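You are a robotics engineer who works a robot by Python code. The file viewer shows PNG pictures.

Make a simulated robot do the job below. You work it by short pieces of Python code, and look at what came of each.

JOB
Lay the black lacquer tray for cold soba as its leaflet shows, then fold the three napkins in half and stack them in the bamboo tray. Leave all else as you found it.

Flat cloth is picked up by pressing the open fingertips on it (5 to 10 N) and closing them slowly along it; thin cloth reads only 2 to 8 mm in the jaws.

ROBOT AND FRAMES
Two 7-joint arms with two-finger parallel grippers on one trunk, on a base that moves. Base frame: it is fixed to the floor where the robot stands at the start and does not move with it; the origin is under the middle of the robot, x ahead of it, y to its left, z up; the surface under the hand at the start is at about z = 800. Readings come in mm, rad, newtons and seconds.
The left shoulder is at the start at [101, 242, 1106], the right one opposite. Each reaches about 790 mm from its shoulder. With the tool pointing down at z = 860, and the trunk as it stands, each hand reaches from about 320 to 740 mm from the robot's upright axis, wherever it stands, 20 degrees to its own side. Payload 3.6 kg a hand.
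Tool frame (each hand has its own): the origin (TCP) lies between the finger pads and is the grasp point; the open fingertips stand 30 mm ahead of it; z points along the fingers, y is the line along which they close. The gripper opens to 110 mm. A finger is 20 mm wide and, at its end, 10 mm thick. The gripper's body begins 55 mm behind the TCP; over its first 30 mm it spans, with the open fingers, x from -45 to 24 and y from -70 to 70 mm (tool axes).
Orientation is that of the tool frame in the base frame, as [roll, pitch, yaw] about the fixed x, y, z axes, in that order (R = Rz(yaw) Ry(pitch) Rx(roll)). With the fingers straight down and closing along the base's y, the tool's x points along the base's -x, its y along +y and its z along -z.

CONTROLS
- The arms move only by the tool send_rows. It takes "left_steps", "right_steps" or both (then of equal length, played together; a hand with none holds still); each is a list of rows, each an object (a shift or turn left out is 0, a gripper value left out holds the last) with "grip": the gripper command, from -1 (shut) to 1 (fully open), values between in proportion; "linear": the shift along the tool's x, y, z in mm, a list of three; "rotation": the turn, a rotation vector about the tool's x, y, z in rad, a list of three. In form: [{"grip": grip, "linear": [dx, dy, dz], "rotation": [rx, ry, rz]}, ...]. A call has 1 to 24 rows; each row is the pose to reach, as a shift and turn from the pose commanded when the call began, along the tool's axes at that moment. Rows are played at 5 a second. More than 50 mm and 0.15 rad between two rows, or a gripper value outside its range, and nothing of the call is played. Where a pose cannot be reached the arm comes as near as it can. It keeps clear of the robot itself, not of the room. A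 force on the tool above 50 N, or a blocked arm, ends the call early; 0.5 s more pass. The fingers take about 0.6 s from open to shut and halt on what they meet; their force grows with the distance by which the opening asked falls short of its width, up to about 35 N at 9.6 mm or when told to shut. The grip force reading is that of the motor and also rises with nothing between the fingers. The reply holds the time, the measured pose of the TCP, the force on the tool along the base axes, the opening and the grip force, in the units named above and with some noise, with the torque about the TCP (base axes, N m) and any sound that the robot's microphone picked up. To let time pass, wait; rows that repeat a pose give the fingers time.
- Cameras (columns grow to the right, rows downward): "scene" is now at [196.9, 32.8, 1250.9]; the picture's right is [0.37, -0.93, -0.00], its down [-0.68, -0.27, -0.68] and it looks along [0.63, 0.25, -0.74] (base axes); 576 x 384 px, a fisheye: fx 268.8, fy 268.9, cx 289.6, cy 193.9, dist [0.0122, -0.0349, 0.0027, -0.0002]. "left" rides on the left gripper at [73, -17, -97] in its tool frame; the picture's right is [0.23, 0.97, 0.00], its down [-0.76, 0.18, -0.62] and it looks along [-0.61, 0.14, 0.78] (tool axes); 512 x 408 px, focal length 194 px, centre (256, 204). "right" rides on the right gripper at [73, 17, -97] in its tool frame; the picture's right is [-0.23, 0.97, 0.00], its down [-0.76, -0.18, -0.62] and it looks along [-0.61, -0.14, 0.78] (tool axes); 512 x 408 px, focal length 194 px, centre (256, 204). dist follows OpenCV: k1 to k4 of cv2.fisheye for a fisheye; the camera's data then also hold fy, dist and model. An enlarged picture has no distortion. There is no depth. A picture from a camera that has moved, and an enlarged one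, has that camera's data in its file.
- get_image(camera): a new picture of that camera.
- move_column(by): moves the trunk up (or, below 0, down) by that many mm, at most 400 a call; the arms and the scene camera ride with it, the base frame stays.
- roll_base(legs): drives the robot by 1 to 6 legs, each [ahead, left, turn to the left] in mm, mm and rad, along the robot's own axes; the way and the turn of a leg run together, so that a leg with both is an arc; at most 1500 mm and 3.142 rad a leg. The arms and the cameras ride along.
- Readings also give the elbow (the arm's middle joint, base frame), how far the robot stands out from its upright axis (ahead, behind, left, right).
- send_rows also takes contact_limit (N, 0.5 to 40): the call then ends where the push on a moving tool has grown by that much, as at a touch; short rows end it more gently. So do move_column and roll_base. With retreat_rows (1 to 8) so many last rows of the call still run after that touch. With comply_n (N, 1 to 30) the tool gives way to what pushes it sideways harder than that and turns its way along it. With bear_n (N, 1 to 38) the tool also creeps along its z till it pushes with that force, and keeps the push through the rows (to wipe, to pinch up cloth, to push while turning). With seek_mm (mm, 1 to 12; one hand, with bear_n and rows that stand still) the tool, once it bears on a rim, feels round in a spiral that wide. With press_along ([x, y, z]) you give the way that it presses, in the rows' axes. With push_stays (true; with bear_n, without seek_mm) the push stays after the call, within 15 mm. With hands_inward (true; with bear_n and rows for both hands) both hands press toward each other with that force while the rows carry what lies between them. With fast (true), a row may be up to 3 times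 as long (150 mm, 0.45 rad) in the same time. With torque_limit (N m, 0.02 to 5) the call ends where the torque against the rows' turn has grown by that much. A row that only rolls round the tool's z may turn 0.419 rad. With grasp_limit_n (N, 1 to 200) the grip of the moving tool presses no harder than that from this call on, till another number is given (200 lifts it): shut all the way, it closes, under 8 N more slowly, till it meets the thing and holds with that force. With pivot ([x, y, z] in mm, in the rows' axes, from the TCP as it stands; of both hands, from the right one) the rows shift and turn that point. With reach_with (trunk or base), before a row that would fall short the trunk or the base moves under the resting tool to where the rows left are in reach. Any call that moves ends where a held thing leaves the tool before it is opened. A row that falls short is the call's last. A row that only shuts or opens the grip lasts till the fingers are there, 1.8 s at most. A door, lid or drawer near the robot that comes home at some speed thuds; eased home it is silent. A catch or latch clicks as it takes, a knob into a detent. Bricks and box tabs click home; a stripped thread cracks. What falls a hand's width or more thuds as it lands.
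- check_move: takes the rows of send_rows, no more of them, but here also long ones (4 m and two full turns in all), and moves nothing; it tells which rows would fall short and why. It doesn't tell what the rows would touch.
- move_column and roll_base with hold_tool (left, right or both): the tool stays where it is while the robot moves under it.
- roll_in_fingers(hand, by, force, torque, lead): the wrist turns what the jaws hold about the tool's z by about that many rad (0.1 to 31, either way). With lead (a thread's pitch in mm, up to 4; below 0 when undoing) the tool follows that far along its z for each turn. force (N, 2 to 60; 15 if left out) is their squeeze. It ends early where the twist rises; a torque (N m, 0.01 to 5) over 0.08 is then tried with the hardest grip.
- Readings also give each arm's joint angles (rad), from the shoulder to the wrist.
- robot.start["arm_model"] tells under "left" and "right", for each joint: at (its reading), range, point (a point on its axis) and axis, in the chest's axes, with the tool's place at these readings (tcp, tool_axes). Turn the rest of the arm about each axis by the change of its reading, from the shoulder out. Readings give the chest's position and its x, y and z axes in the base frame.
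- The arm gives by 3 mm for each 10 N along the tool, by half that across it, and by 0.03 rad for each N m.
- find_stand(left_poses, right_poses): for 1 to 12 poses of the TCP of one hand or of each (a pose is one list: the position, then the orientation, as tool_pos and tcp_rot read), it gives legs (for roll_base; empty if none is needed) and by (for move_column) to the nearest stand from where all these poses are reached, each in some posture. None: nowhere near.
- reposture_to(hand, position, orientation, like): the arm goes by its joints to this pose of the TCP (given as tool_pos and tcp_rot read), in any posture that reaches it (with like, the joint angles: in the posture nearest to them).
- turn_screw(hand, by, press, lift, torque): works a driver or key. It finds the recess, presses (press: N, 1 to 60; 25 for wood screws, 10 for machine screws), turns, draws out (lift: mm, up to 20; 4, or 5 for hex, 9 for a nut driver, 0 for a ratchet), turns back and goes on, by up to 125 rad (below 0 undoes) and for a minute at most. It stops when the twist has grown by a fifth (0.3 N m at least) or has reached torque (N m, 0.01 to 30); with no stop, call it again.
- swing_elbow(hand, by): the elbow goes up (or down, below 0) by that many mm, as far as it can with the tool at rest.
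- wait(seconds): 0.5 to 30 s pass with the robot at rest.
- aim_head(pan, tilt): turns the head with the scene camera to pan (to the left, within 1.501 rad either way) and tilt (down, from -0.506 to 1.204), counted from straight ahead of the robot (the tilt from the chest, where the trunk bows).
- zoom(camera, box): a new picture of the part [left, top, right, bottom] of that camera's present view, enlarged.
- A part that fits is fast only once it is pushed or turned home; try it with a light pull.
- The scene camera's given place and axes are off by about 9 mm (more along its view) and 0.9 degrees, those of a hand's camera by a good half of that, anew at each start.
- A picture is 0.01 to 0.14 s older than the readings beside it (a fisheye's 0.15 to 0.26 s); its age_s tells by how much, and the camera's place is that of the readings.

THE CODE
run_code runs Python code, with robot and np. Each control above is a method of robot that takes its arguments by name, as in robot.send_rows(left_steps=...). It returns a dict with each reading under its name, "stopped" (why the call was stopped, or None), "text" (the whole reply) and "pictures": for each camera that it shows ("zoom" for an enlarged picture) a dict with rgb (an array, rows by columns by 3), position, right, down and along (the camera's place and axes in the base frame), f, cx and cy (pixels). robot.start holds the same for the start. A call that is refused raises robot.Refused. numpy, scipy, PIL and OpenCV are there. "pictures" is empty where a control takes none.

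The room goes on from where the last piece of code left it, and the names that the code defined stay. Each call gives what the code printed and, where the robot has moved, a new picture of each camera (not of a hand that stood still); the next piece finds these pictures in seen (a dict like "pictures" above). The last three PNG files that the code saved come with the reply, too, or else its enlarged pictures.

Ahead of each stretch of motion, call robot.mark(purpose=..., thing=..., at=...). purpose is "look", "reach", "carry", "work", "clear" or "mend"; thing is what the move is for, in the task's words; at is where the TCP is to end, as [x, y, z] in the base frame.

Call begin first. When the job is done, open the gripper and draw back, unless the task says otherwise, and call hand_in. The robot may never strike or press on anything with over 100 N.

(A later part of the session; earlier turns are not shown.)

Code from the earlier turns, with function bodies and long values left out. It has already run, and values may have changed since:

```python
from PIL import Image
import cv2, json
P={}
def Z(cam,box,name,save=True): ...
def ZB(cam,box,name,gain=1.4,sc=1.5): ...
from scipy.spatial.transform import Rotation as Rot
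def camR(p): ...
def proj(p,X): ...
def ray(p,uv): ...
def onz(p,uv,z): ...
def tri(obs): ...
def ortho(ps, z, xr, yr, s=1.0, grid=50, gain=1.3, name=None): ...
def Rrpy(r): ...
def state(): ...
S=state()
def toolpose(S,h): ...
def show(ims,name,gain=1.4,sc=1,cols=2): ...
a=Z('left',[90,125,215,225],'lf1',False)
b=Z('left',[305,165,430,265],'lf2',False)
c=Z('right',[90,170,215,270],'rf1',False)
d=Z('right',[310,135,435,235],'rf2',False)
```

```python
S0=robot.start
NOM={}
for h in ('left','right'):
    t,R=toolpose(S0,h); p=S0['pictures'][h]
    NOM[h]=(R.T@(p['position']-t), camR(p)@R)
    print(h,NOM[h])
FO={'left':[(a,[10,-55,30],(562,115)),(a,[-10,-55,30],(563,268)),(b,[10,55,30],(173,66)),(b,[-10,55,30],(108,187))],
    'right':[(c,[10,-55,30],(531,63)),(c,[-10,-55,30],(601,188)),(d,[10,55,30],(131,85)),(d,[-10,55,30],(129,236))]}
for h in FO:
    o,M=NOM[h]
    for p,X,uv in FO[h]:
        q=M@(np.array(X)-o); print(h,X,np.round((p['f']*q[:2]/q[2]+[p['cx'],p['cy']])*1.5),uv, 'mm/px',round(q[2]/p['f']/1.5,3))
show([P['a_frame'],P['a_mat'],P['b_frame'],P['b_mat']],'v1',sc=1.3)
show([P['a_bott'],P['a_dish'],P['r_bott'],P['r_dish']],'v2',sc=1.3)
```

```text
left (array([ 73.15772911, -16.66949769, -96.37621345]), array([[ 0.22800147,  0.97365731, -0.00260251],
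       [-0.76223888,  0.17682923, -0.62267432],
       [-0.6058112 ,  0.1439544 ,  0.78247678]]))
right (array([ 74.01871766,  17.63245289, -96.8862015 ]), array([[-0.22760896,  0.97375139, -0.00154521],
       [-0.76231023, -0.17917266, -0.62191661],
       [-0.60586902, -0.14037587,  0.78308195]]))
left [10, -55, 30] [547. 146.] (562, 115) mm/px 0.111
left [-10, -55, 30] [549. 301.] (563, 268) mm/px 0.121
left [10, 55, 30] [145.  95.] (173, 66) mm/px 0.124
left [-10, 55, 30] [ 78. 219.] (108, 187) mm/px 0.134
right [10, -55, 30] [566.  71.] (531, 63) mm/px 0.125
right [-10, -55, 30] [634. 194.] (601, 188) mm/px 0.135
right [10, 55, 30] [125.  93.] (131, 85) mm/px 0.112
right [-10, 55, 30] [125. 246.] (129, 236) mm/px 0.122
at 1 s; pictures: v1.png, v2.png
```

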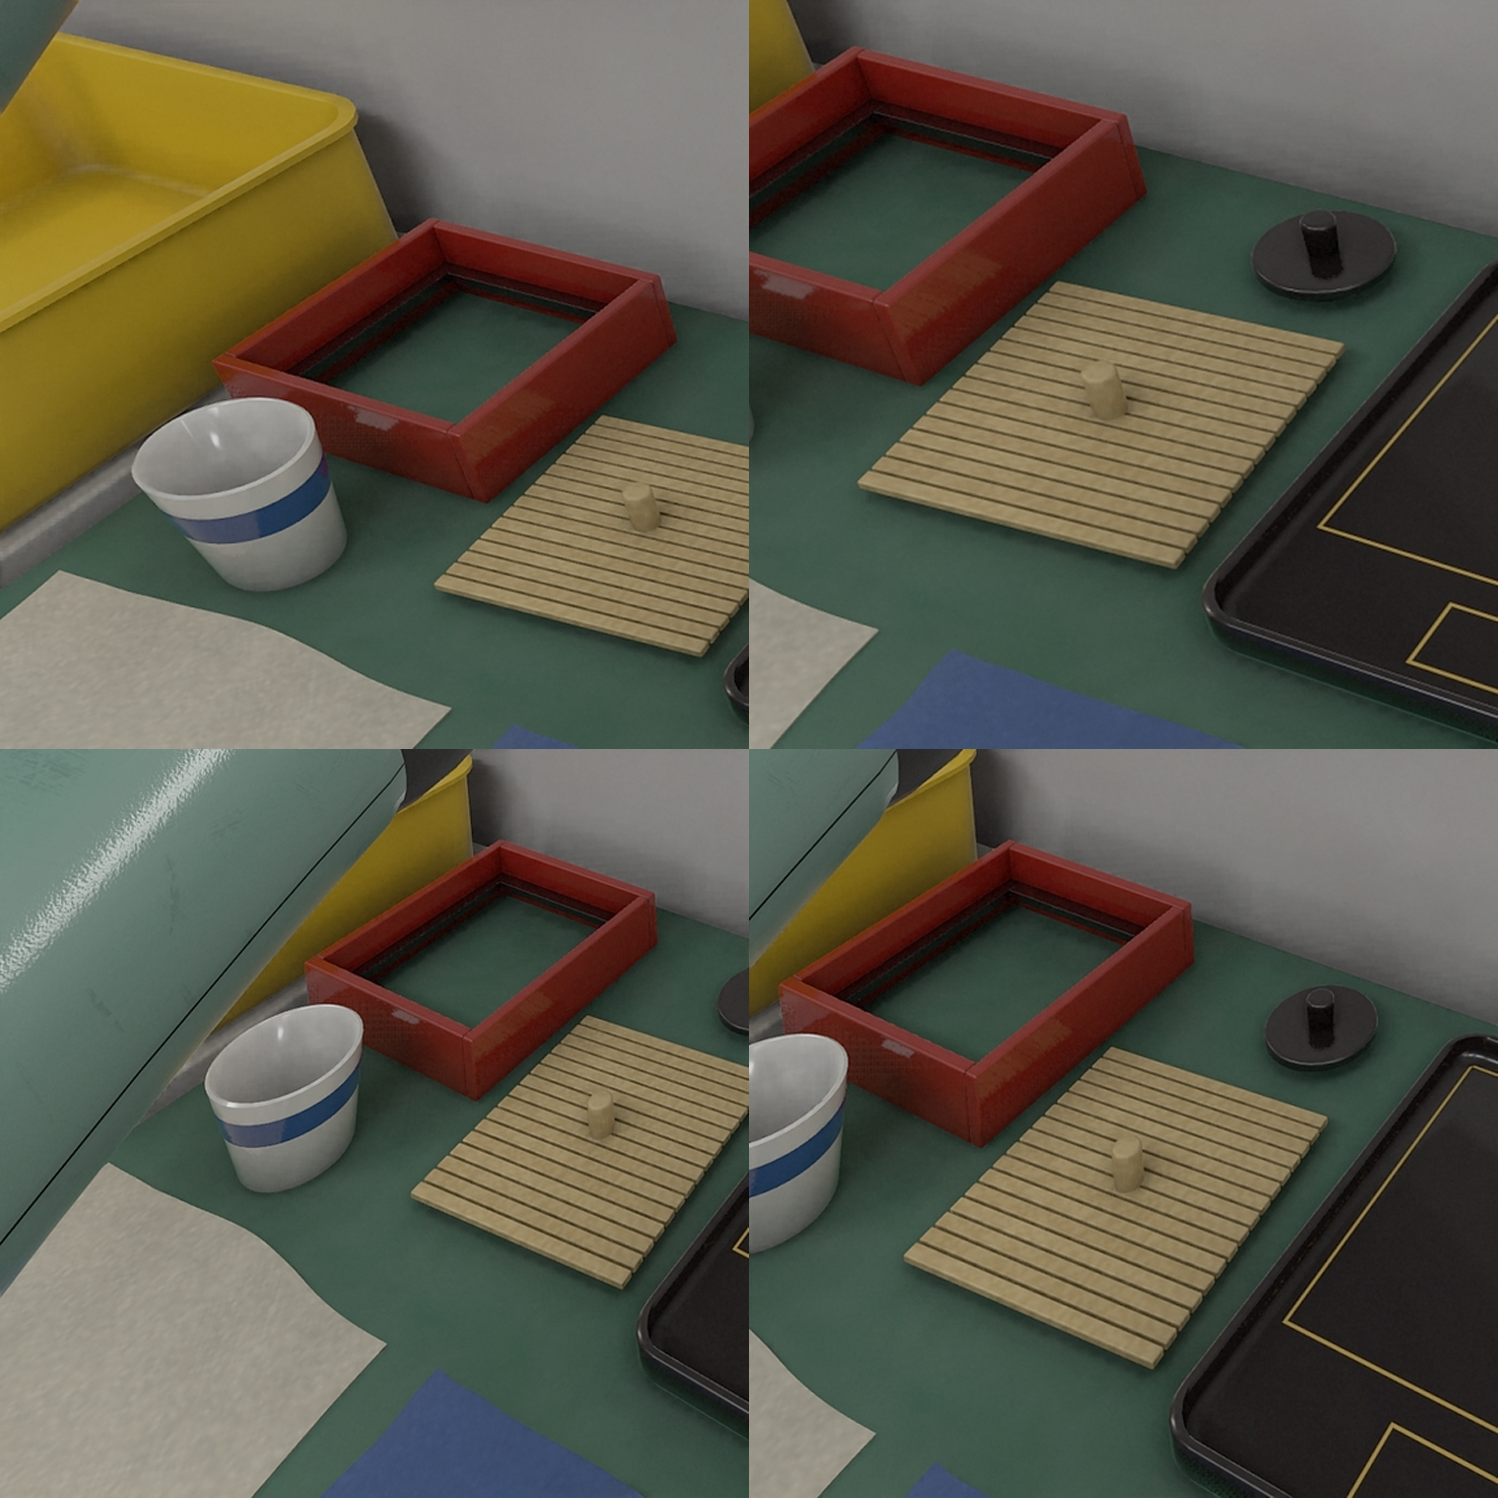

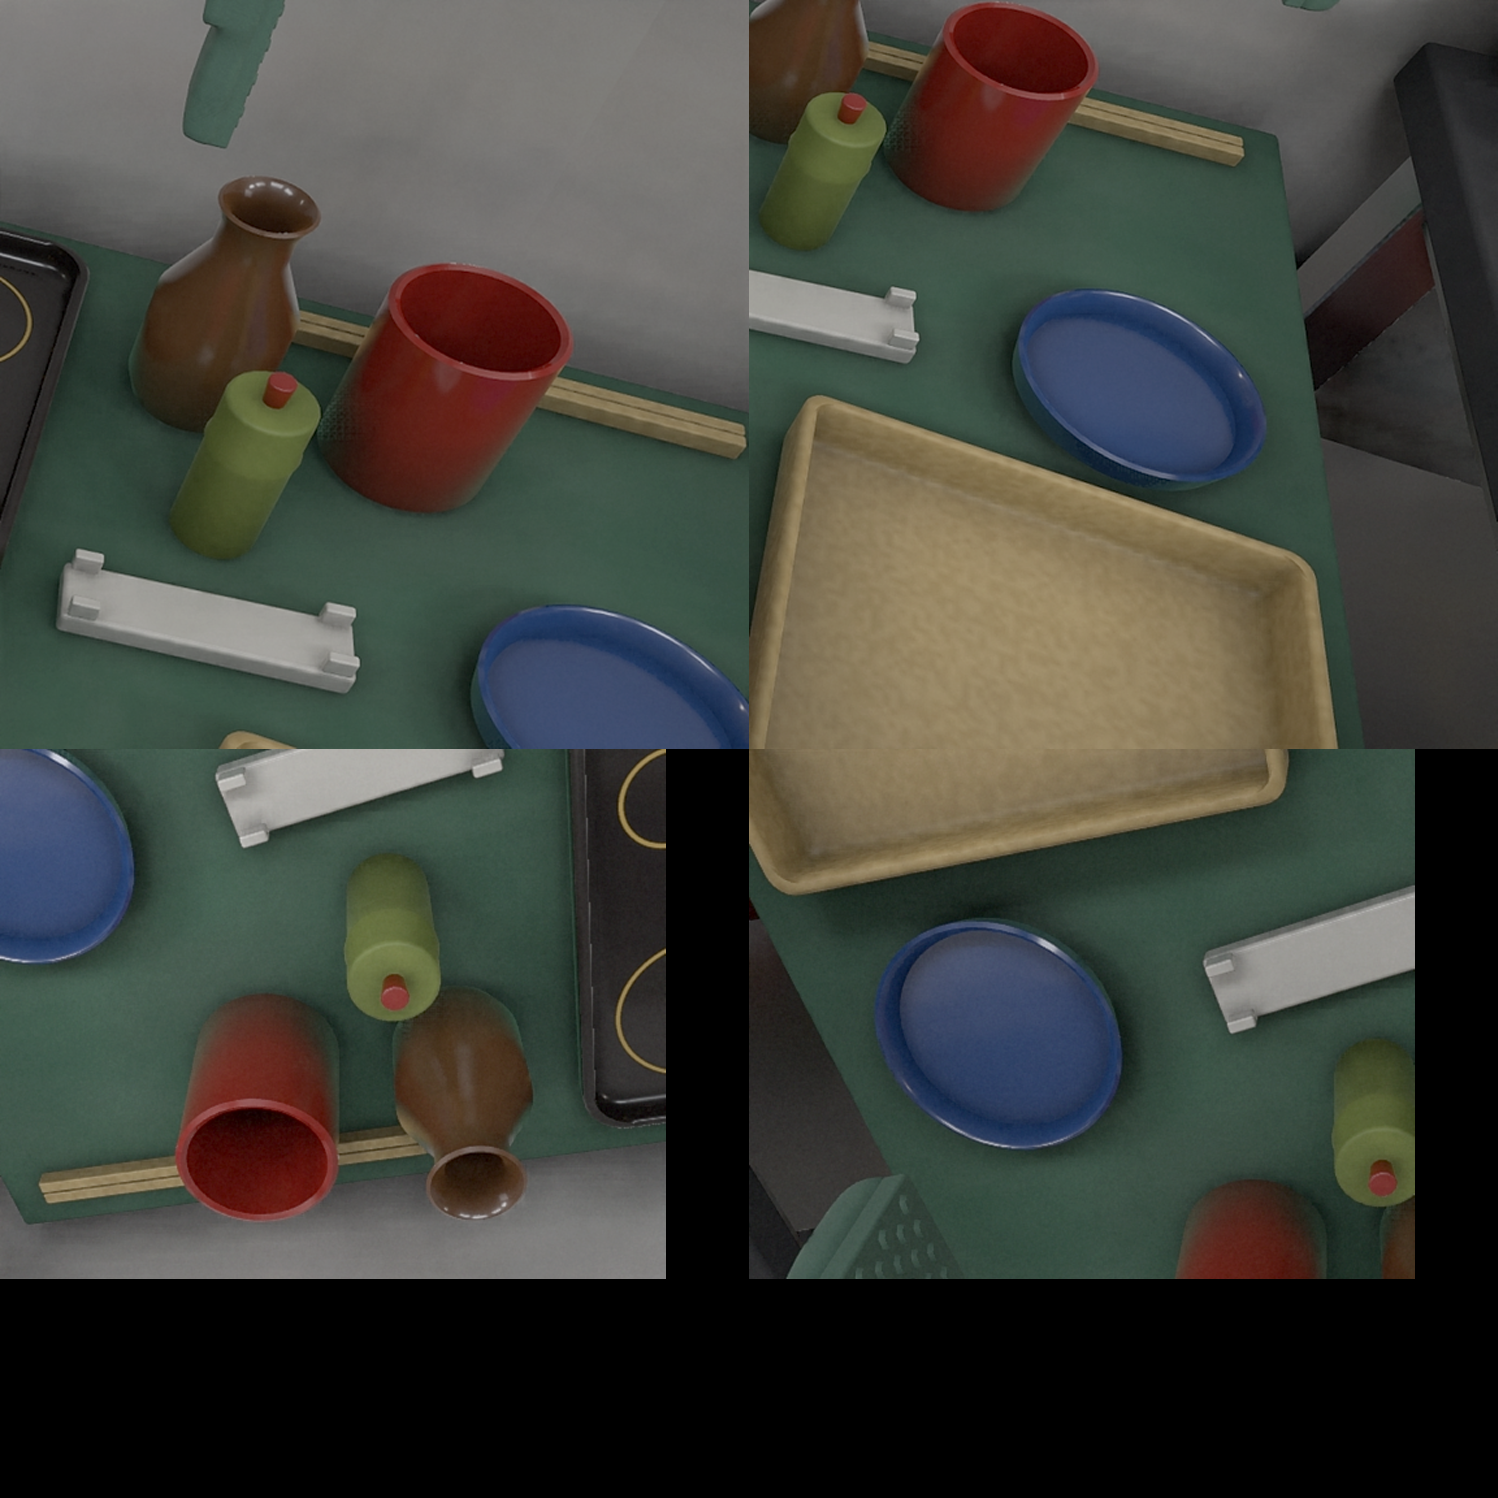

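```python
from scipy.optimize import least_squares
from scipy.ndimage import map_coordinates, gaussian_filter
def rpy(R): return Rot.from_matrix(R).as_euler('xyz')
R0=np.array([[-1,0,0],[0,1,0],[0,0,-1.]])
def ori(yaw=0,tilt=0,lean=0):
    # yaw about base z (deg), tilt: fingers point forward (about tool y), lean: about tool x
    return Rot.from_euler('z',yaw,degrees=True).as_matrix()@Rot.from_euler('y',-tilt,degrees=True).as_matrix()@Rot.from_euler('x',lean,degrees=True).as_matrix()@R0
def pose(p,R): return [float(v) for v in list(p)+list(rpy(R))]
print(ori(0,20)[:,2])
for tl in (0,20):
    L=[pose([680,540,850],ori(0,tl)),pose([672,160,855],ori(0,tl)),pose([620,445,840],ori(0,tl)),pose([750,420,840],ori(0,tl)),pose([712,40,930],ori(0,tl)),pose([545,600,860],ori(0,tl)),pose([619,110,870],ori(0,tl))]
    Rr=[pose([705,-65,880],ori(0,tl)),pose([716,118,885],ori(0,tl)),pose([695,-148,880],ori(0,tl)),pose([578,-215,835],ori(0,0)),pose([557,208,840],ori(90,0)),pose([752,-170,835],ori(90,0))]
    print(tl,robot.find_stand(left_poses=L,right_poses=Rr))
    print(tl,'L',robot.find_stand(left_poses=L))
    print(tl,'R',robot.find_stand(right_poses=Rr))
a=Z('scene',[190,200,290,300],'b_shelfL',False); b=Z('scene',[320,220,420,320],'b_shelfR',False)
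c=Z('left',[60,0,220,60],'l_base',False)
show([a,b,P['z1'],c],'v1',sc=1.3)
```

```text
[ 0.34202014  0.         -0.93969262]
0 {'stopped': None, 'text': 'legs: None\nby: None', 'legs': None, 'by': None, 'pictures': {}}
0 L {'stopped': None, 'text': 'legs: [[75.0, 150.0, 0.0], [0.0, 0.0, -0.524]]\nby: 0.0', 'legs': [[75.0, 150.0, 0.0], [0.0, 0.0, -0.524]], 'by': 0.0, 'pictures': {}}
0 R {'stopped': None, 'text': 'legs: [[75.0, 75.0, 0.0], [0.0, 0.0, 0.524]]\nby: 0.0', 'legs': [[75.0, 75.0, 0.0], [0.0, 0.0, 0.524]], 'by': 0.0, 'pictures': {}}
20 {'stopped': None, 'text': 'legs: [[150.0, 150.0, 0.0]]\nby: 100.0', 'legs': [[150.0, 150.0, 0.0]], 'by': 100.0, 'pictures': {}}
20 L {'stopped': None, 'text': 'legs: [[75.0, 75.0, 0.0], [0.0, 0.0, -0.262]]\nby: 0.0', 'legs': [[75.0, 75.0, 0.0], [0.0, 0.0, -0.262]], 'by': 0.0, 'pictures': {}}
20 R {'stopped': None, 'text': 'legs: [[75.0, 75.0, 0.0], [0.0, 0.0, 0.524]]\nby: 0.0', 'legs': [[75.0, 75.0, 0.0], [0.0, 0.0, 0.524]], 'by': 0.0, 'pictures': {}}
at 1 s; pictures: scene, v1.png
```

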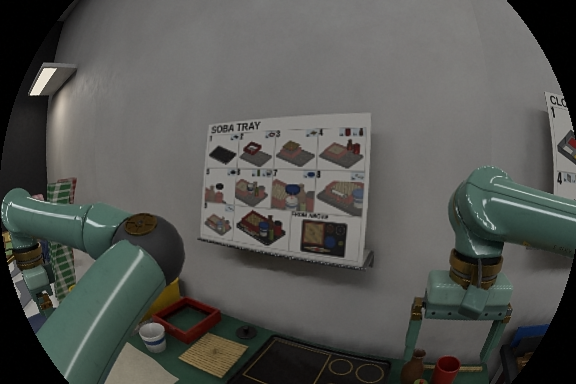

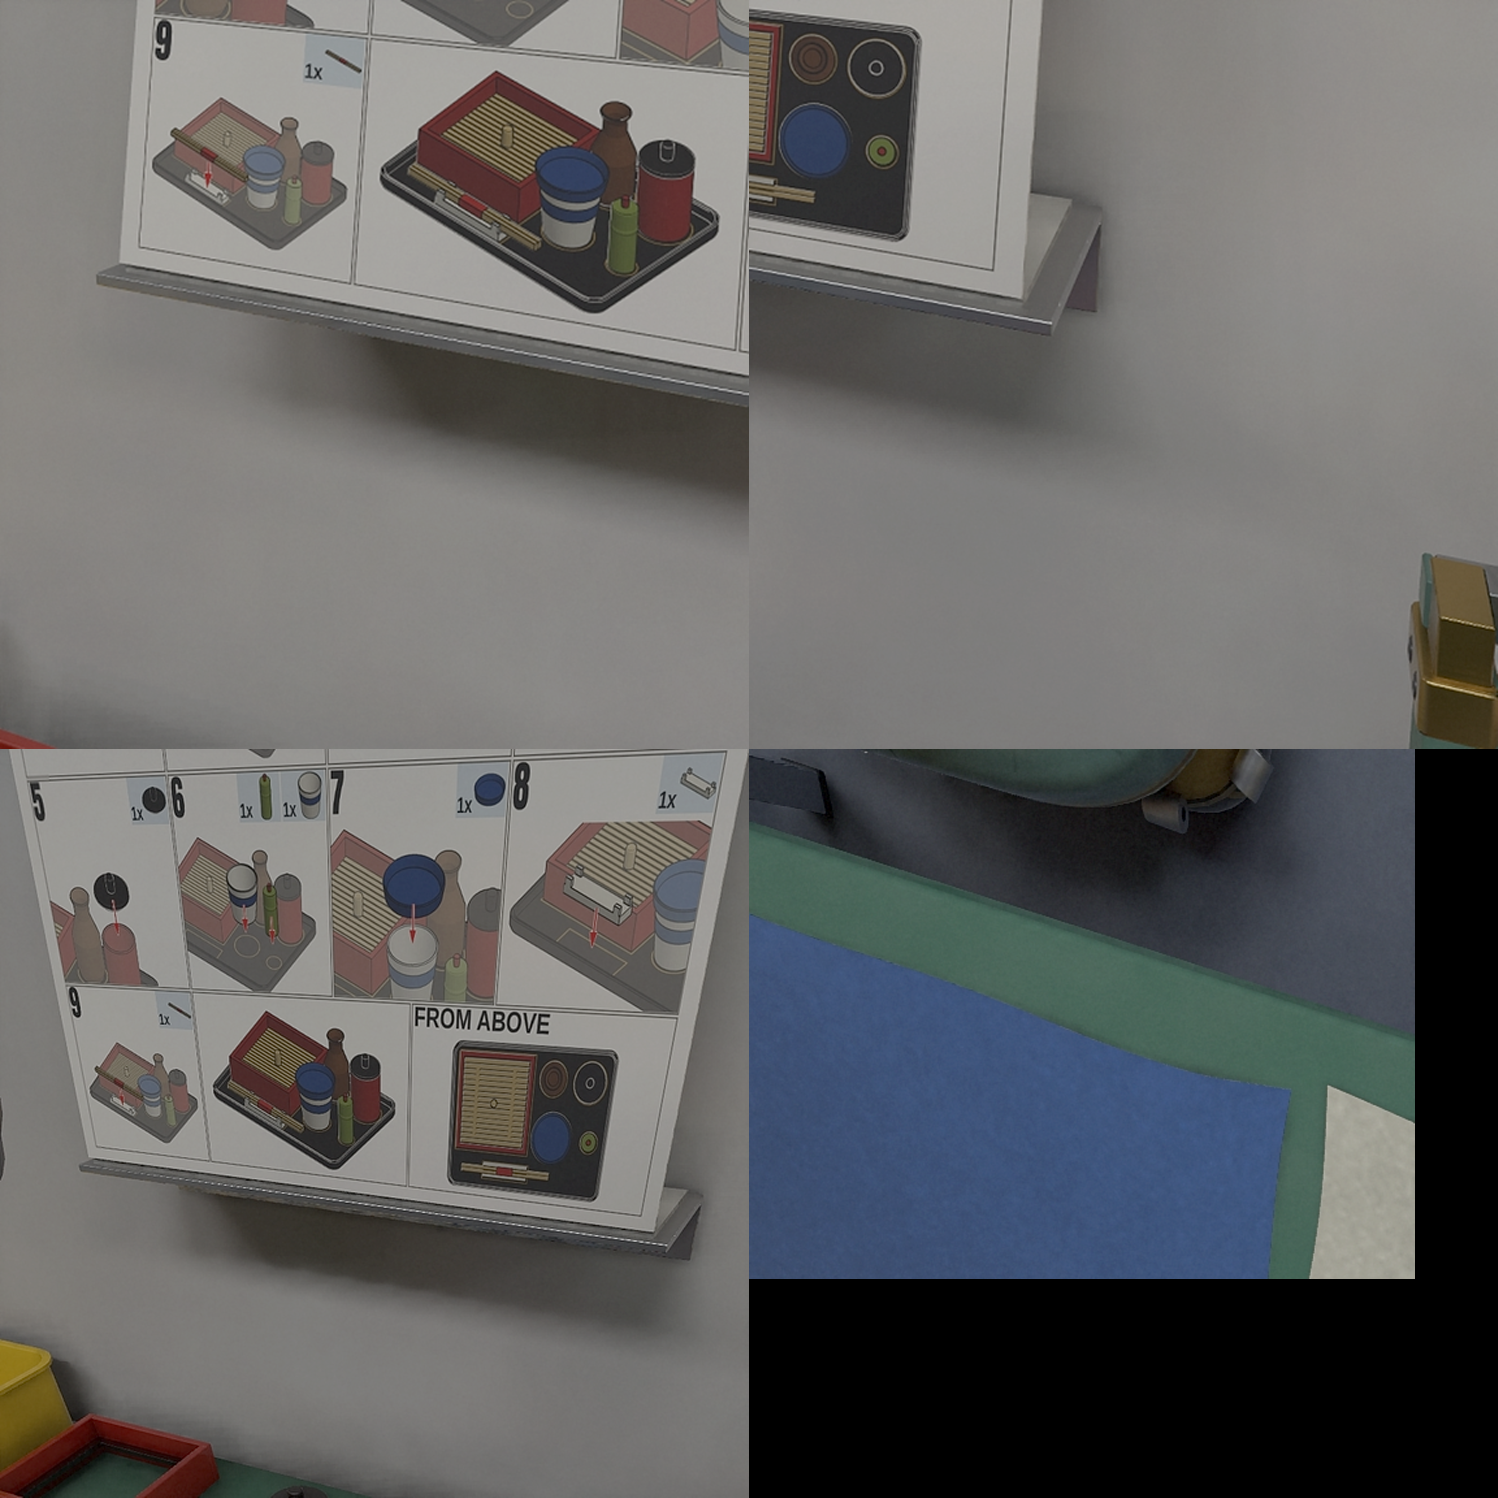

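```python
for k in ['start_right','r_all','r_bott','r_dish','rf1','rf2','start_left','l_nap','lf1','b_scene','b_frame','b_shelfL','b_shelfR']:
    p=P[k]; print(k,p['position'],p['right'],p['along'])
s=1.3
print('shelf RB',tri([(P['b_shelfR'],((1102-749)/s,208/s)),(P['z1'],(703/s,(1194-749)/s))]))
print('shelf RF',tri([(P['b_shelfR'],((1052-749)/s,322/s)),(P['z1'],(668/s,(1245-749)/s))]))
print('shelf LF',tri([(P['b_shelfL'],(97/s,276/s)),(P['z1'],(80/s,(1165-749)/s))]))
print('frame corner',tri([(P['a_frame'],(433/s,219/s)),(P['b_frame'],(500/s,(841-749)/s))]))
print('mat corner',tri([(P['a_mat'],((1344-749)/s,345/s)),(P['b_mat'],((1328-749)/s,(1118-749)/s))]))
_=ortho([P[k] for k in ['start_left','l_nap','l_napB','l_base']],0,(-100,900),(-500,1100),s=0.7,grid=100,name='o_left',gain=1.8)
_=ortho([P[k] for k in ['start_scene','a_napW','a_napB','a_napR','a_bam']],0,(-100,900),(-500,1100),s=0.7,grid=100,name='o_scene',gain=1.8)
```

```text
start_right [ 448.4  -56.1 1170.6] [ 0.2241  0.9746 -0.008 ] [ 0.6025 -0.1449 -0.7848]
r_all [ 448.4  -56.1 1170.6] [ 0.2241  0.9746 -0.008 ] [ 0.6025 -0.1449 -0.7848]
r_bott [ 448.4  -56.1 1170.6] [ 0.2241  0.9746 -0.008 ] [ 0.6025 -0.1449 -0.7848]
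r_dish [ 448.4  -56.1 1170.6] [ 0.2241  0.9746 -0.008 ] [ 0.6025 -0.1449 -0.7848]
rf1 [ 448.2  -56.3 1171.1] [ 0.224   0.9746 -0.0082] [ 0.602  -0.145  -0.7852]
rf2 [ 448.2  -56.3 1171.1] [ 0.224   0.9746 -0.0082] [ 0.602  -0.145  -0.7852]
start_left [ 195.4  536.5 1151.5] [-0.2315  0.9729 -0.0048] [ 0.6053  0.1402 -0.7835]
l_nap [ 195.4  536.5 1151.5] [-0.2315  0.9729 -0.0048] [ 0.6053  0.1402 -0.7835]
lf1 [ 195.5  536.3 1151.6] [-0.2314  0.9729 -0.0047] [ 0.6048  0.1401 -0.7839]
b_scene [ 211.4   43.1 1319.1] [ 4.081e-01 -9.129e-01 -1.000e-04] [ 0.9027  0.4036 -0.1495]
b_frame [ 211.4   43.1 1319.1] [ 4.081e-01 -9.129e-01 -1.000e-04] [ 0.9027  0.4036 -0.1495]
b_shelfL [ 211.4   43.1 1319.1] [ 4.081e-01 -9.129e-01 -1.000e-04] [ 0.9027  0.4036 -0.1495]
b_shelfR [ 211.4   43.1 1319.1] [ 4.081e-01 -9.129e-01 -1.000e-04] [ 0.9027  0.4036 -0.1495]
shelf RB (array([ 823.04011826,   97.91317566, 1092.88616609]), [2.1, 2.1])
shelf RF (array([ 723.77853356,  102.33208492, 1089.15076614]), [1.6, 1.6])
shelf LF (array([ 721.52547186,  548.33941997, 1093.05100075]), [2.5, 2.5])
frame corner (array([792.86521908, 714.40755675, 824.50238348]), [3.3, 3.3])
mat corner (array([715.00509996, 400.16531708, 784.53588837]), [3.4, 3.4])
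at 1 s; pictures: o_left.png, o_scene.png
```

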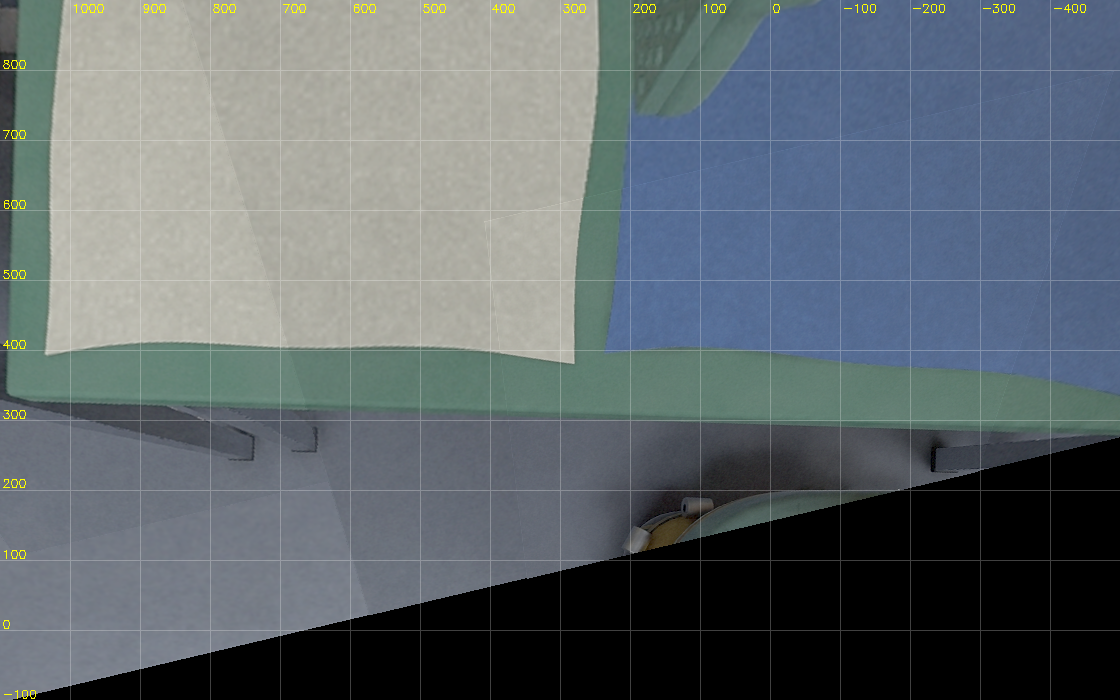

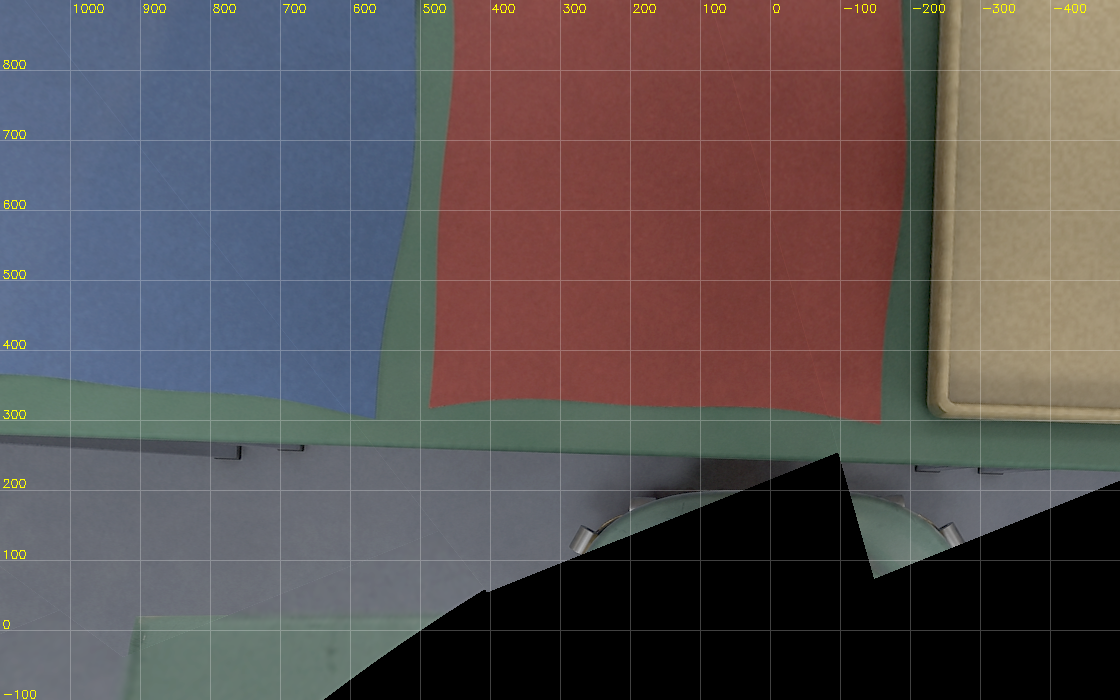

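```python
robot.mark(purpose="look",thing="black lacquer tray and the table edge",at=[522,-74,1073])
r=robot.aim_head(pan=0.1,tilt=1.12)
P['c_scene']=r['pictures']['scene'] if 'scene' in r['pictures'] else robot.get_image(camera='scene')['pictures']['scene']
print({a:b for a,b in P['c_scene'].items() if a!='rgb'})
```

```text
{'position': array([ 182.1,    6.7, 1228.1]), 'right': array([ 9.780e-02, -9.952e-01,  1.000e-04]), 'down': array([-0.8959, -0.0881, -0.4354]), 'along': array([ 0.4333,  0.0425, -0.9002]), 'f': 268.8, 'cx': 289.6, 'cy': 193.9, 'fy': 268.9, 'dist': array([ 0.0122, -0.0349,  0.0027, -0.0002]), 'model': 'fisheye', 'age_s': 0.207}
at 3 s; pictures: scene
```

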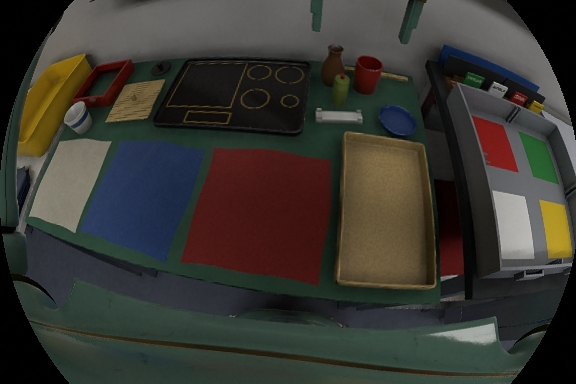

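```python
for nm,box in dict(c_trayL=[150,45,250,145],c_trayR=[225,45,325,145],c_bott=[310,35,420,145],c_frame=[55,45,175,165],c_napW=[20,125,140,245],c_napB=[70,125,220,275],c_napR=[175,135,345,305],c_bam=[310,125,480,295]).items():
    Z('scene',box,nm,save=False)
VIEW={}   # view id -> dict(cam, base)
def reg(vid,cam,names,base=0):
    VIEW[vid]=dict(cam=cam,base=base,names=names)
    for n in names: P[n]['vid']=vid;P[n]['cam']=cam
reg('A','scene',['start_scene','z1','z2','z3']+[k for k in P if k.startswith('a_')])
reg('B','scene',[k for k in P if k.startswith('b_')])
reg('C','scene',[k for k in P if k.startswith('c_')])
reg('R0','right',['start_right']+[k for k in P if k.startswith('r_')])
reg('L0','left',['start_left']+[k for k in P if k.startswith('l_')])
# parameter store
TH={};PRI={}
def par(n,v,sig,mu=None):
    TH[n]=np.array(v,float).ravel(); PRI[n]=(np.array(v if mu is None else mu,float).ravel(),np.broadcast_to(np.array(sig,float),TH[n].shape).copy())
par('cam_left',np.zeros(6),[2.5,2.5,4,.006,.006,.006]);par('cam_right',np.zeros(6),[2.5,2.5,4,.006,.006,.006]);par('cam_scene',np.zeros(6),[5,5,8,.011,.011,.011])
def addview(vid):
    s=[1,1,1,.003,.003,.003] if VIEW[vid]['cam']=='scene' else [2,2,2,.004,.004,.004]
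    par('v_'+vid,np.zeros(6),s)
for v in VIEW: addview(v)
par('zt',[800],5); par('ztray',[4],2); par('base0',[0,0,0],1e-4)
def cor(p,T=None,full=True):
    T=T or TH; q=dict(p); M=camR(p); c=T['cam_'+p['cam']]
    pos=np.asarray(p['position'],float)+c[:3]@M; M=Rot.from_rotvec(c[3:]).as_matrix()@M
    if full and 'v_'+p.get('vid','') in T:
        e=T['v_'+p['vid']]; pos=pos+e[:3]; M=M@Rot.from_rotvec(e[3:]).as_matrix().T
        b=T['base%d'%VIEW[p['vid']]['base']]; Rb=Rot.from_euler('z',b[2]).as_matrix()
        pos=Rb@pos+[b[0],b[1],0]; M=M@Rb.T
    q['position']=pos;q['right'],q['down'],q['along']=M; return q
# tray model in tray coords, origin = centre of the big square
par('tray',[674,240,-0.028],[30,30,.2])
par('traym',[83,83, -116.5,-35,15.5,53, 45.5,-123,28.5, 43,-199.5,33.5, -52,-133,31.5, -52,-212.5,18.5],20)
def T2W(xy,T=None):
    T=T or TH; t=T['tray']; c,s=np.cos(t[2]),np.sin(t[2]); xy=np.asarray(xy,float)
    return np.stack([t[0]+c*xy[...,0]-s*xy[...,1],t[1]+s*xy[...,0]+c*xy[...,1],np.full(xy.shape[:-1],T['zt'][0]+T['ztray'][0])],-1)
def traypts(T=None,eps=0):
    m=(T or TH)['traym']; out=[]
    for cx,cy,hx,hy,n in [(0,0,m[0],m[1],14),(m[2],m[3],m[4],m[5],8)]:
        u=np.linspace(-.85,.85,n)+eps; v=u if hx>30 else np.linspace(-.5,.5,3)+eps
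        for sg in (1,-1):
            out+= [np.c_[np.full(len(u),cx+sg*hx),cy+u*hy],np.c_[cx+v*hx,np.full(len(v),cy+sg*hy)]]
    for i in range(4):
        cx,cy,r=m[6+3*i:9+3*i]; a=np.linspace(0,2*np.pi,20,endpoint=False)+eps
        out.append(np.c_[cx+r*np.cos(a),cy+r*np.sin(a)])
    return T2W(np.vstack(out),T)
OBS=[]  # (pic name, landmark fn, uv, sigma px)
def lm(n,xy,dz):
    if 'p_'+n not in TH: par('p_'+n,xy,100)
    return lambda T,n=n,dz=dz: np.r_[T['p_'+n],T['zt'][0]+dz]
def tl(i):
    def f(T):
        m=T['traym']
        d={'TL':(m[0],m[1]),'TR':(m[0],-m[1]),'BR':(-m[0],-m[1]),'BL':(-m[0],m[1]),'sTL':(m[2]+m[4],m[3]+m[5]),'sTR':(m[2]+m[4],m[3]-m[5]),'sBR':(m[2]-m[4],m[3]-m[5]),'sBL':(m[2]-m[4],m[3]+m[5]),'fl':m[6:8],'pot':m[9:11],'cup':m[12:14],'sh':m[15:17]}
        return T2W(np.array(d[i]),T)
    return f
man={'start_scene':dict(TL=(513,92),TR=(679,97),BR=(674,263),BL=(508,258),sTL=(573,277),sTR=(679,280),sBR=(678,311),sBL=(573,307),fl=(717.5,133.5),pot=(794,138),cup=(724.5,231),sh=(804,233),W1=(156,361),W2=(387,365),W3=(381,599),B1=(419,363),B2=(648,381),B3=(627,614),B4=(396,595),R1=(665,375),R2=(897,383),R3=(886,618),R4=(655,609)),
'start_right':dict(TL=(534,90),BR=(691,263),BL=(524,255),sTL=(590,275),sTR=(696,280),sBR=(695,311),sBL=(589,306),cup=(742,231.5),sh=(822,235),pot=(813.5,140),B2=(663,379),R1=(681,373),R2=(914,384)),
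'start_left':dict(W1=(168,361),W2=(398,365),W3=(392,598),W4=(162,594),B1=(429,362),B2=(662,379),B3=(639,612),B4=(406,592),R1=(679,372),cup=(745,226),sTR=(699,276),sBR=(698,307))}
for pn,d in man.items():
    for n,(c_,r_) in d.items():
        X=np.array([850-r_,850-c_,800.]); f=lm(n,X[:2],1) if (n[0] in 'WBR' and n[1].isdigit()) else tl(n)
        OBS.append((pn,f,proj(P[pn],X),0.5))
NOMC={'left':np.array([73.2,-16.9,-96.7]),'right':np.array([73.5,17.2,-96.9])}
FING=[(h,dict(f=p['f'],cx=p['cx'],cy=p['cy']),np.array(X,float),np.array(uv)/1.5) for h in FO for p,X,uv in FO[h]]
par('fing',[0.3,9.8,29.8],[.4,.3,.4])
def toolcam(h,T=None):
    c=(T or TH)['cam_'+h]; M=NOM[h][1]
    return NOMC[h]+c[:3]@M, Rot.from_rotvec(c[3:]).as_matrix()@M
LINES={}
def findlines(pn,rad=2.5):
    p=cor(P[pn]); X=traypts(); uv=proj(p,X); tg=proj(p,traypts(eps=1e-3))-uv; tg/=np.linalg.norm(tg,axis=1)[:,None]; n=np.c_[-tg[:,1],tg[:,0]]
    im=p['rgb'].astype(float); g=gaussian_filter((im[...,0]+im[...,1])/2-im[...,2],0.8); G=gaussian_filter(im[...,1]/(im[...,0]+1),0.8); h,w=g.shape; out=[]
    for i in range(len(X)):
        k=p['f']/np.linalg.norm(X[i]-p['position']); R_=max(3,(rad+1.5)*k)
        if not(R_<uv[i,0]<w-R_ and R_<uv[i,1]<h-R_): continue
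        s=np.arange(-R_,R_,.25); q=uv[i]+s[:,None]*n[i]-.5; v=map_coordinates(g,[q[:,1],q[:,0]],order=1); j=v.argmax()
        if v[j]<14 or max(v[0],v[-1])>0.3*v[j] or not .7<map_coordinates(G,[[q[j,1]],[q[j,0]]],order=1)[0]<.97: continue
        wv=np.clip(v-v[j]*.5,0,None); out.append((i,*(uv[i]+n[i]*(wv@s/wv.sum())),*n[i],max(0.3,0.35*k)))
    LINES[pn]=np.array(out); return len(out)
EXTRA=[]
def resid(T):
    out=[(T[k]-PRI[k][0])/PRI[k][1] for k in T]; C={}
    def cc(pn):
        if pn not in C: C[pn]=cor(P[pn],T)
        return C[pn]
    for pn,f,uv,s in OBS: out.append((proj(cc(pn),f(T))-uv)/s)
    X=traypts(T)
    for pn,L in LINES.items():
        if len(L): out.append(((proj(cc(pn),X[L[:,0].astype(int)])-L[:,1:3])*L[:,3:5]).sum(1)/L[:,5])
    fg=T['fing']
    for h,p,X,uv in FING:
        o,M=toolcam(h,T); X=np.array([np.sign(X[0])*fg[1],X[1]+np.sign(X[1])*fg[0],fg[2]]); q=M@(X-o); out.append((p['f']*q[:2]/q[2]+[p['cx'],p['cy']]-uv)/1.5)
    for f in EXTRA: out.append(np.ravel(f(T,cc)))
    return np.concatenate(out)
def solve(keys=None):
    keys=keys or list(TH); n=np.cumsum([0]+[len(TH[k]) for k in keys]); sc=np.concatenate([np.minimum(PRI[k][1],1) for k in keys])
    def un(x):
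        T=dict(TH); T.update({k:(x*sc)[n[i]:n[i+1]] for i,k in enumerate(keys)}); return T
    r=least_squares(lambda x:resid(un(x)),np.concatenate([TH[k] for k in keys])/sc,loss='soft_l1',f_scale=2,max_nfev=25)
    TH.update(un(r.x)); return round(float(np.sqrt(np.mean(r.fun**2))),2)
np.set_printoptions(precision=3,suppress=True,linewidth=160)
print(solve())
for it in range(2):
    print([findlines(pn) for pn in ['a_trayL','a_trayR','b_tray','c_trayL','c_trayR','r_tray','l_napB']]); print(solve())
for k in TH: print(k,TH[k])
```

```text
0.35
[65, 102, 10, 68, 81, 76, 30]
0.33
[66, 102, 93, 92, 109, 114, 34]
0.27
cam_left [-2.899  3.549  0.554  0.002 -0.001 -0.006]
cam_right [ 1.391 -0.255  3.439  0.003 -0.006  0.005]
cam_scene [13.379 -0.885 -2.806  0.003 -0.001 -0.009]
v_A [ 0.129 -0.005  0.022  0.     0.    -0.   ]
v_B [-0.942 -0.31  -0.375  0.     0.002  0.   ]
v_C [ 0.793 -0.268 -0.483 -0.001 -0.002  0.001]
v_R0 [-0.261  1.338  2.107  0.002 -0.002 -0.   ]
v_L0 [ 0.184  1.118  1.649  0.005  0.001 -0.002]
zt [799.211]
ztray [4.654]
base0 [ 0. -0.  0.]
tray [673.69  241.303  -0.041]
traym [  82.413   82.468 -114.13   -36.062   15.353   52.459   47.097 -122.195   28.337   45.104 -198.124   33.35   -48.967 -132.09    31.292  -48.949 -211.247
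   18.269]
p_W1 [497.742 685.031]
p_W2 [491.001 452.195]
p_W3 [255.897 460.025]
p_B1 [493.281 420.769]
p_B2 [472.513 189.835]
p_B3 [239.861 213.365]
p_B4 [261.342 445.828]
p_R1 [478.933 172.469]
p_R2 [469.403 -60.517]
p_R3 [233.497 -47.784]
p_R4 [244.287 184.494]
p_W4 [261.64  692.426]
fing [ 0.795  9.647 29.675]
at 3 s; pictures: 060_zoom.png, 061_zoom.png, 062_zoom.png
```

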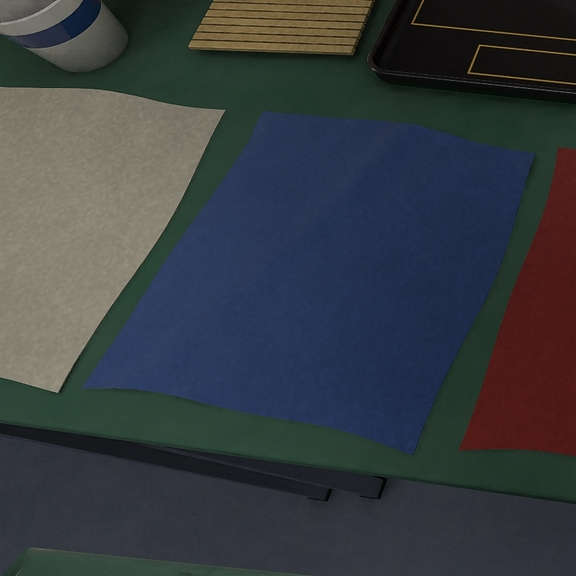

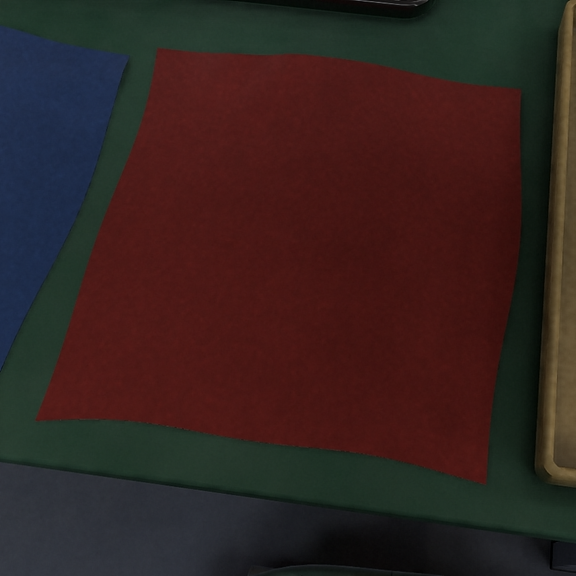

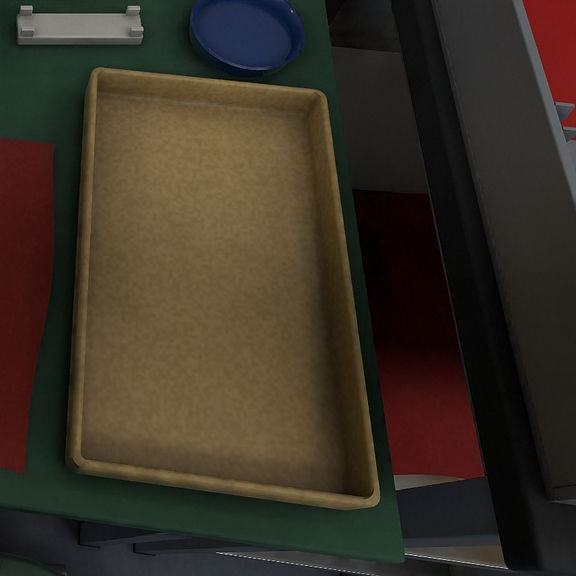

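```python
def rect(cx,cy,a,hx,hy,z):
    # corners: far-left, far-right, near-right, near-left
    c,s=np.cos(a),np.sin(a); q=np.array([[hx,hy],[hx,-hy],[-hx,-hy],[-hx,hy]])
    return np.c_[cx+c*q[:,0]-s*q[:,1],cy+s*q[:,0]+c*q[:,1],np.full(4,z)]
def circ(cx,cy,r,z,n=90):
    a=np.linspace(0,2*np.pi,n+1); return np.c_[cx+r*np.cos(a),cy+r*np.sin(a),np.full(n+1,z)]
def pdist(uv,Q):
    A=Q[:-1];B=Q[1:];d=B-A;t=np.clip(((uv-A)*d).sum(1)/((d*d).sum(1)+1e-12),0,1);e=uv-(A+t[:,None]*d);i=np.linalg.norm(e,axis=1).argmin()
    return np.linalg.norm(e[i])*np.sign(d[i,0]*e[i,1]-d[i,1]*e[i,0])
def fit(x0,obs,pri=None,full=True):
    ks=list(x0); C={}
    for o in obs: C[o[0]]=cor(P[o[0]],full=full)
    def res(x):
        d=dict(zip(ks,x)); out=[]
        for pn,f,uvs in obs:
            Q=proj(C[pn],f(d)); uvs=np.array(uvs,float)
            if Q.ndim==1: out+=list(Q-uvs)
            else: out+=[pdist(u,Q) for u in uvs.reshape(-1,2)]
        for k,(m,s) in (pri or {}).items(): out.append((d[k]-m)/s)
        return np.array(out)
    r=least_squares(res,np.array([x0[k] for k in ks],float),loss='soft_l1',f_scale=2,x_scale='jac')
    d=dict(zip(ks,[float(v) for v in r.x])); print({k:round(v,3 if k=='a' else 1) for k,v in d.items()},'rms',round(np.sqrt(np.mean(r.fun**2)),2)); return d
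ZT=799.3
def U(pts,ox=0,oy=0,s=1.3): return (np.array(pts,float)-[ox,oy])/s
fo=lambda i,z:(lambda d:rect(d['x'],d['y'],d['a'],d['w'],d['w'],ZT+z*d['h'])[i])
fi=lambda i:(lambda d:rect(d['x'],d['y'],d['a'],d['wi'],d['wi'],ZT+d['h'])[i])
FR=fit(dict(x=680,y=610,a=0,w=80,wi=72,h=45,hl=25),[('a_frame',fo(0,1),U((433,219))),('a_frame',fo(1,1),U((659,277))),('a_frame',fo(2,1),U((458,435))),('a_frame',fo(3,1),U((214,361))),('a_frame',fo(2,0),U((487,502))),('a_frame',fo(1,0),U((677,339))),
 ('a_frame',fi(0),U((437,229))),('a_frame',fi(1),U((640,281))),('a_frame',fi(2),U((451,422))),('a_frame',fi(3),U((237,360))),('a_frame',lambda d:rect(d['x'],d['y'],d['a'],d['wi'],d['wi'],ZT+d['hl'])[0],U((446,263))),
 ('a_mat',fo(0,1),U((859,47),749)),('a_mat',fo(1,1),U((1128,116),749)),('a_mat',fo(2,1),U((886,307),749)),('a_mat',fo(2,0),U((920,386),749)),('a_mat',fo(1,0),U((1147,192),749))])
mo=lambda i:(lambda d:rect(d['x'],d['y'],d['a'],d['wx'],d['wy'],ZT+d['h'])[i])
MAT=fit(dict(x=620,y=445,a=0,wx=70,wy=70,h=6,hk=28),[('a_mat',mo(0),U((1057,282),749)),('a_mat',mo(1),U((1345,344),749)),('a_mat',mo(2),U((1178,562),749)),('a_mat',mo(3),U((859,483),749)),('a_mat',lambda d:np.array([d['x'],d['y'],ZT+d['hk']]),U((1100,371),749))],pri=dict(h=(6,1)))
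ce=lambda r,z:(lambda d:circ(d['x'],d['y'],d[r],ZT+(d[z] if z else 0)))
LID=fit(dict(x=750,y=420,r=31,h=8,hk=30),[('a_mat',ce('r','h'),U([(1252,260),(1396,244),(1320,292),(1340,210),(1280,224),(1370,278)],749)),('a_mat',lambda d:np.array([d['x'],d['y'],ZT+d['hk']]),U((1317,221),749))],pri=dict(h=(8,1)))
CUP=fit(dict(x=545,y=600,r=39,h=65,rb=29),[('a_frame',ce('r','h'),U([(132,468),(250,398),(320,433),(185,500),(180,412),(280,477)])),('a_frame',ce('rb',None),U([(265,590),(320,575),(346,538),(230,580)]))])
POT=fit(dict(x=695,y=-148,r=31,h=80,rb=31),[('a_bott',ce('r','h'),U([(388,300),(440,264),(573,340),(520,378),(420,345),(520,283)])),('a_bott',ce('rb',None),U([(420,512),(350,485),(322,445),(465,500)])),('r_bott',ce('r','h'),U([(176,1160),(338,1162),(260,1099),(262,1221)],0,749)),('r_bott',ce('rb',None),U([(265,995),(225,1006),(310,1010)],0,749))])
FL=fit(dict(x=705,y=-65,r=18,h=95,rb=26),[('a_bott',ce('r','h'),U([(219,198),(320,215),(258,177),(285,239)])),('a_bott',ce('rb',None),U([(190,430),(150,413)])),('r_bott',ce('r','h'),U([(427,1180),(526,1184),(476,1147),(478,1219)],0,749)),('r_bott',ce('rb',None),U([(455,986),(420,1000),(495,997)],0,749))])
SH=fit(dict(x=630,y=-80,r=15,h=70,rb=15,hk=80),[('a_bott',ce('r','h'),U([(226,395),(320,412),(255,372),(285,437)])),('a_bott',ce('rb',None),U([(220,559),(172,520),(190,549),(250,547)])),('r_bott',ce('r','h'),U([(347,980),(440,984),(393,1021),(392,941)],0,749)),('r_bott',ce('rb',None),U([(387,854),(355,872),(420,870)],0,749)),('a_bott',lambda d:np.array([d['x'],d['y'],ZT+d['hk']]),U((283,382))),('r_bott',lambda d:np.array([d['x'],d['y'],ZT+d['hk']]),U((395,997),0,749))])
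DI=fit(dict(x=578,y=-215,r=43,h=18),[('a_dish',ce('r','h'),U([(1018,340),(1090,289),(1266,420),(1200,482),(1080,432),(1200,327)],749)),('r_dish',ce('r','h'),U([(875,1015),(1122,1055),(965,921),(1030,1148)],749,749))])
ro=lambda i,z:(lambda d:rect(d['x'],d['y'],d['a'],d['wx'],d['wy'],ZT+z*d['h'])[i])
RE=fit(dict(x=578,y=-82,a=0,wx=13,wy=50,h=10),[('a_bott',ro(2,0),U((349,694))),('a_bott',ro(3,0),U((56,628))),('a_bott',ro(2,1),U((356,676))),('a_bott',ro(3,1),U((59,614))),('a_bott',ro(0,1),U((64,564))),('r_bott',ro(2,1),U((215,772),0,749)),('r_bott',ro(1,1),U((242,841),0,749))])
CH=fit(dict(x=750,y=-170,a=0,wx=8,wy=105,h=10),[('a_dish',ro(2,0),U((1238,165),749)),('a_dish',ro(2,1),U((1244,153),749)),('a_dish',ro(1,1),U((1241,138),749)),('r_bott',ro(2,0),U((43,1174),0,749)),('r_bott',ro(2,1),U((40,1182),0,749)),('r_bott',ro(1,1),U((47,1202),0,749)),('a_bott',lambda d:rect(d['x'],d['y'],d['a'],d['wx'],d['wy'],ZT)[2:4],U([(300,344),(545,408)]))],pri=dict(wy=(105,1)))
s=1.3
for n,o in dict(RB=[('b_shelfR',((1102-749)/s,208/s)),('z1',(703/s,(1194-749)/s))],RF=[('b_shelfR',((1052-749)/s,322/s)),('z1',(668/s,(1245-749)/s))],LF=[('b_shelfL',(97/s,276/s)),('z1',(80/s,(1165-749)/s))]).items():
    print(n,tri([(cor(P[a]),b) for a,b in o]))
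print('table corner',onz(cor(P['a_dish']),U((1277,135),749),ZT),onz(cor(P['r_bott']),U((27,1223),0,749),ZT))
print([T2W(TH['traym'][i:i+2]) for i in (2,6,9,12,15)])
```

```text
{'x': 697.6, 'y': 605.9, 'a': -0.048, 'w': 79.4, 'wi': 71.6, 'h': 39.7, 'hl': 18.0} rms 1.13
{'x': 623.9, 'y': 439.7, 'a': 0.048, 'wx': 69.7, 'wy': 70.4, 'h': 6.0, 'hk': 26.0} rms 0.19
{'x': 751.3, 'y': 413.4, 'r': 31.9, 'h': 8.0, 'hk': 23.3} rms 0.49
{'x': 548.5, 'y': 595.3, 'r': 39.2, 'h': 62.3, 'rb': 27.2} rms 1.18
{'x': 696.4, 'y': -141.5, 'r': 30.7, 'h': 74.4, 'rb': 28.9} rms 0.66
{'x': 704.5, 'y': -60.6, 'r': 17.8, 'h': 96.6, 'rb': 23.8} rms 0.59
{'x': 631.9, 'y': -76.1, 'r': 15.7, 'h': 68.6, 'rb': 15.1, 'hk': 79.0} rms 0.46
{'x': 580.2, 'y': -205.4, 'r': 43.8, 'h': 20.2} rms 1.5
{'x': 579.4, 'y': -76.2, 'a': 0.093, 'wx': 12.4, 'wy': 50.0, 'h': 8.4} rms 1.53
{'x': 753.1, 'y': -161.9, 'a': -0.037, 'wx': 5.9, 'wy': 105.0, 'h': 7.0} rms 0.96
RB (array([ 792.937,   79.746, 1101.147]), [0.0, 0.0])
RF (array([ 699.23 ,   84.447, 1098.07 ]), [0.2, 0.2])
LF (array([ 708.523,  516.819, 1100.528]), [0.4, 0.4])
table corner [ 772.551 -287.64   799.3  ] [ 772.17  -286.935  799.3  ]
[array([558.192, 209.9  , 803.865]), array([715.793, 117.299, 803.865]), array([710.722,  41.514, 803.865]), array([619.407, 111.308, 803.865]), array([616.214,  32.216, 803.865])]
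at 3 s; pictures: none, as the robot has not moved
```

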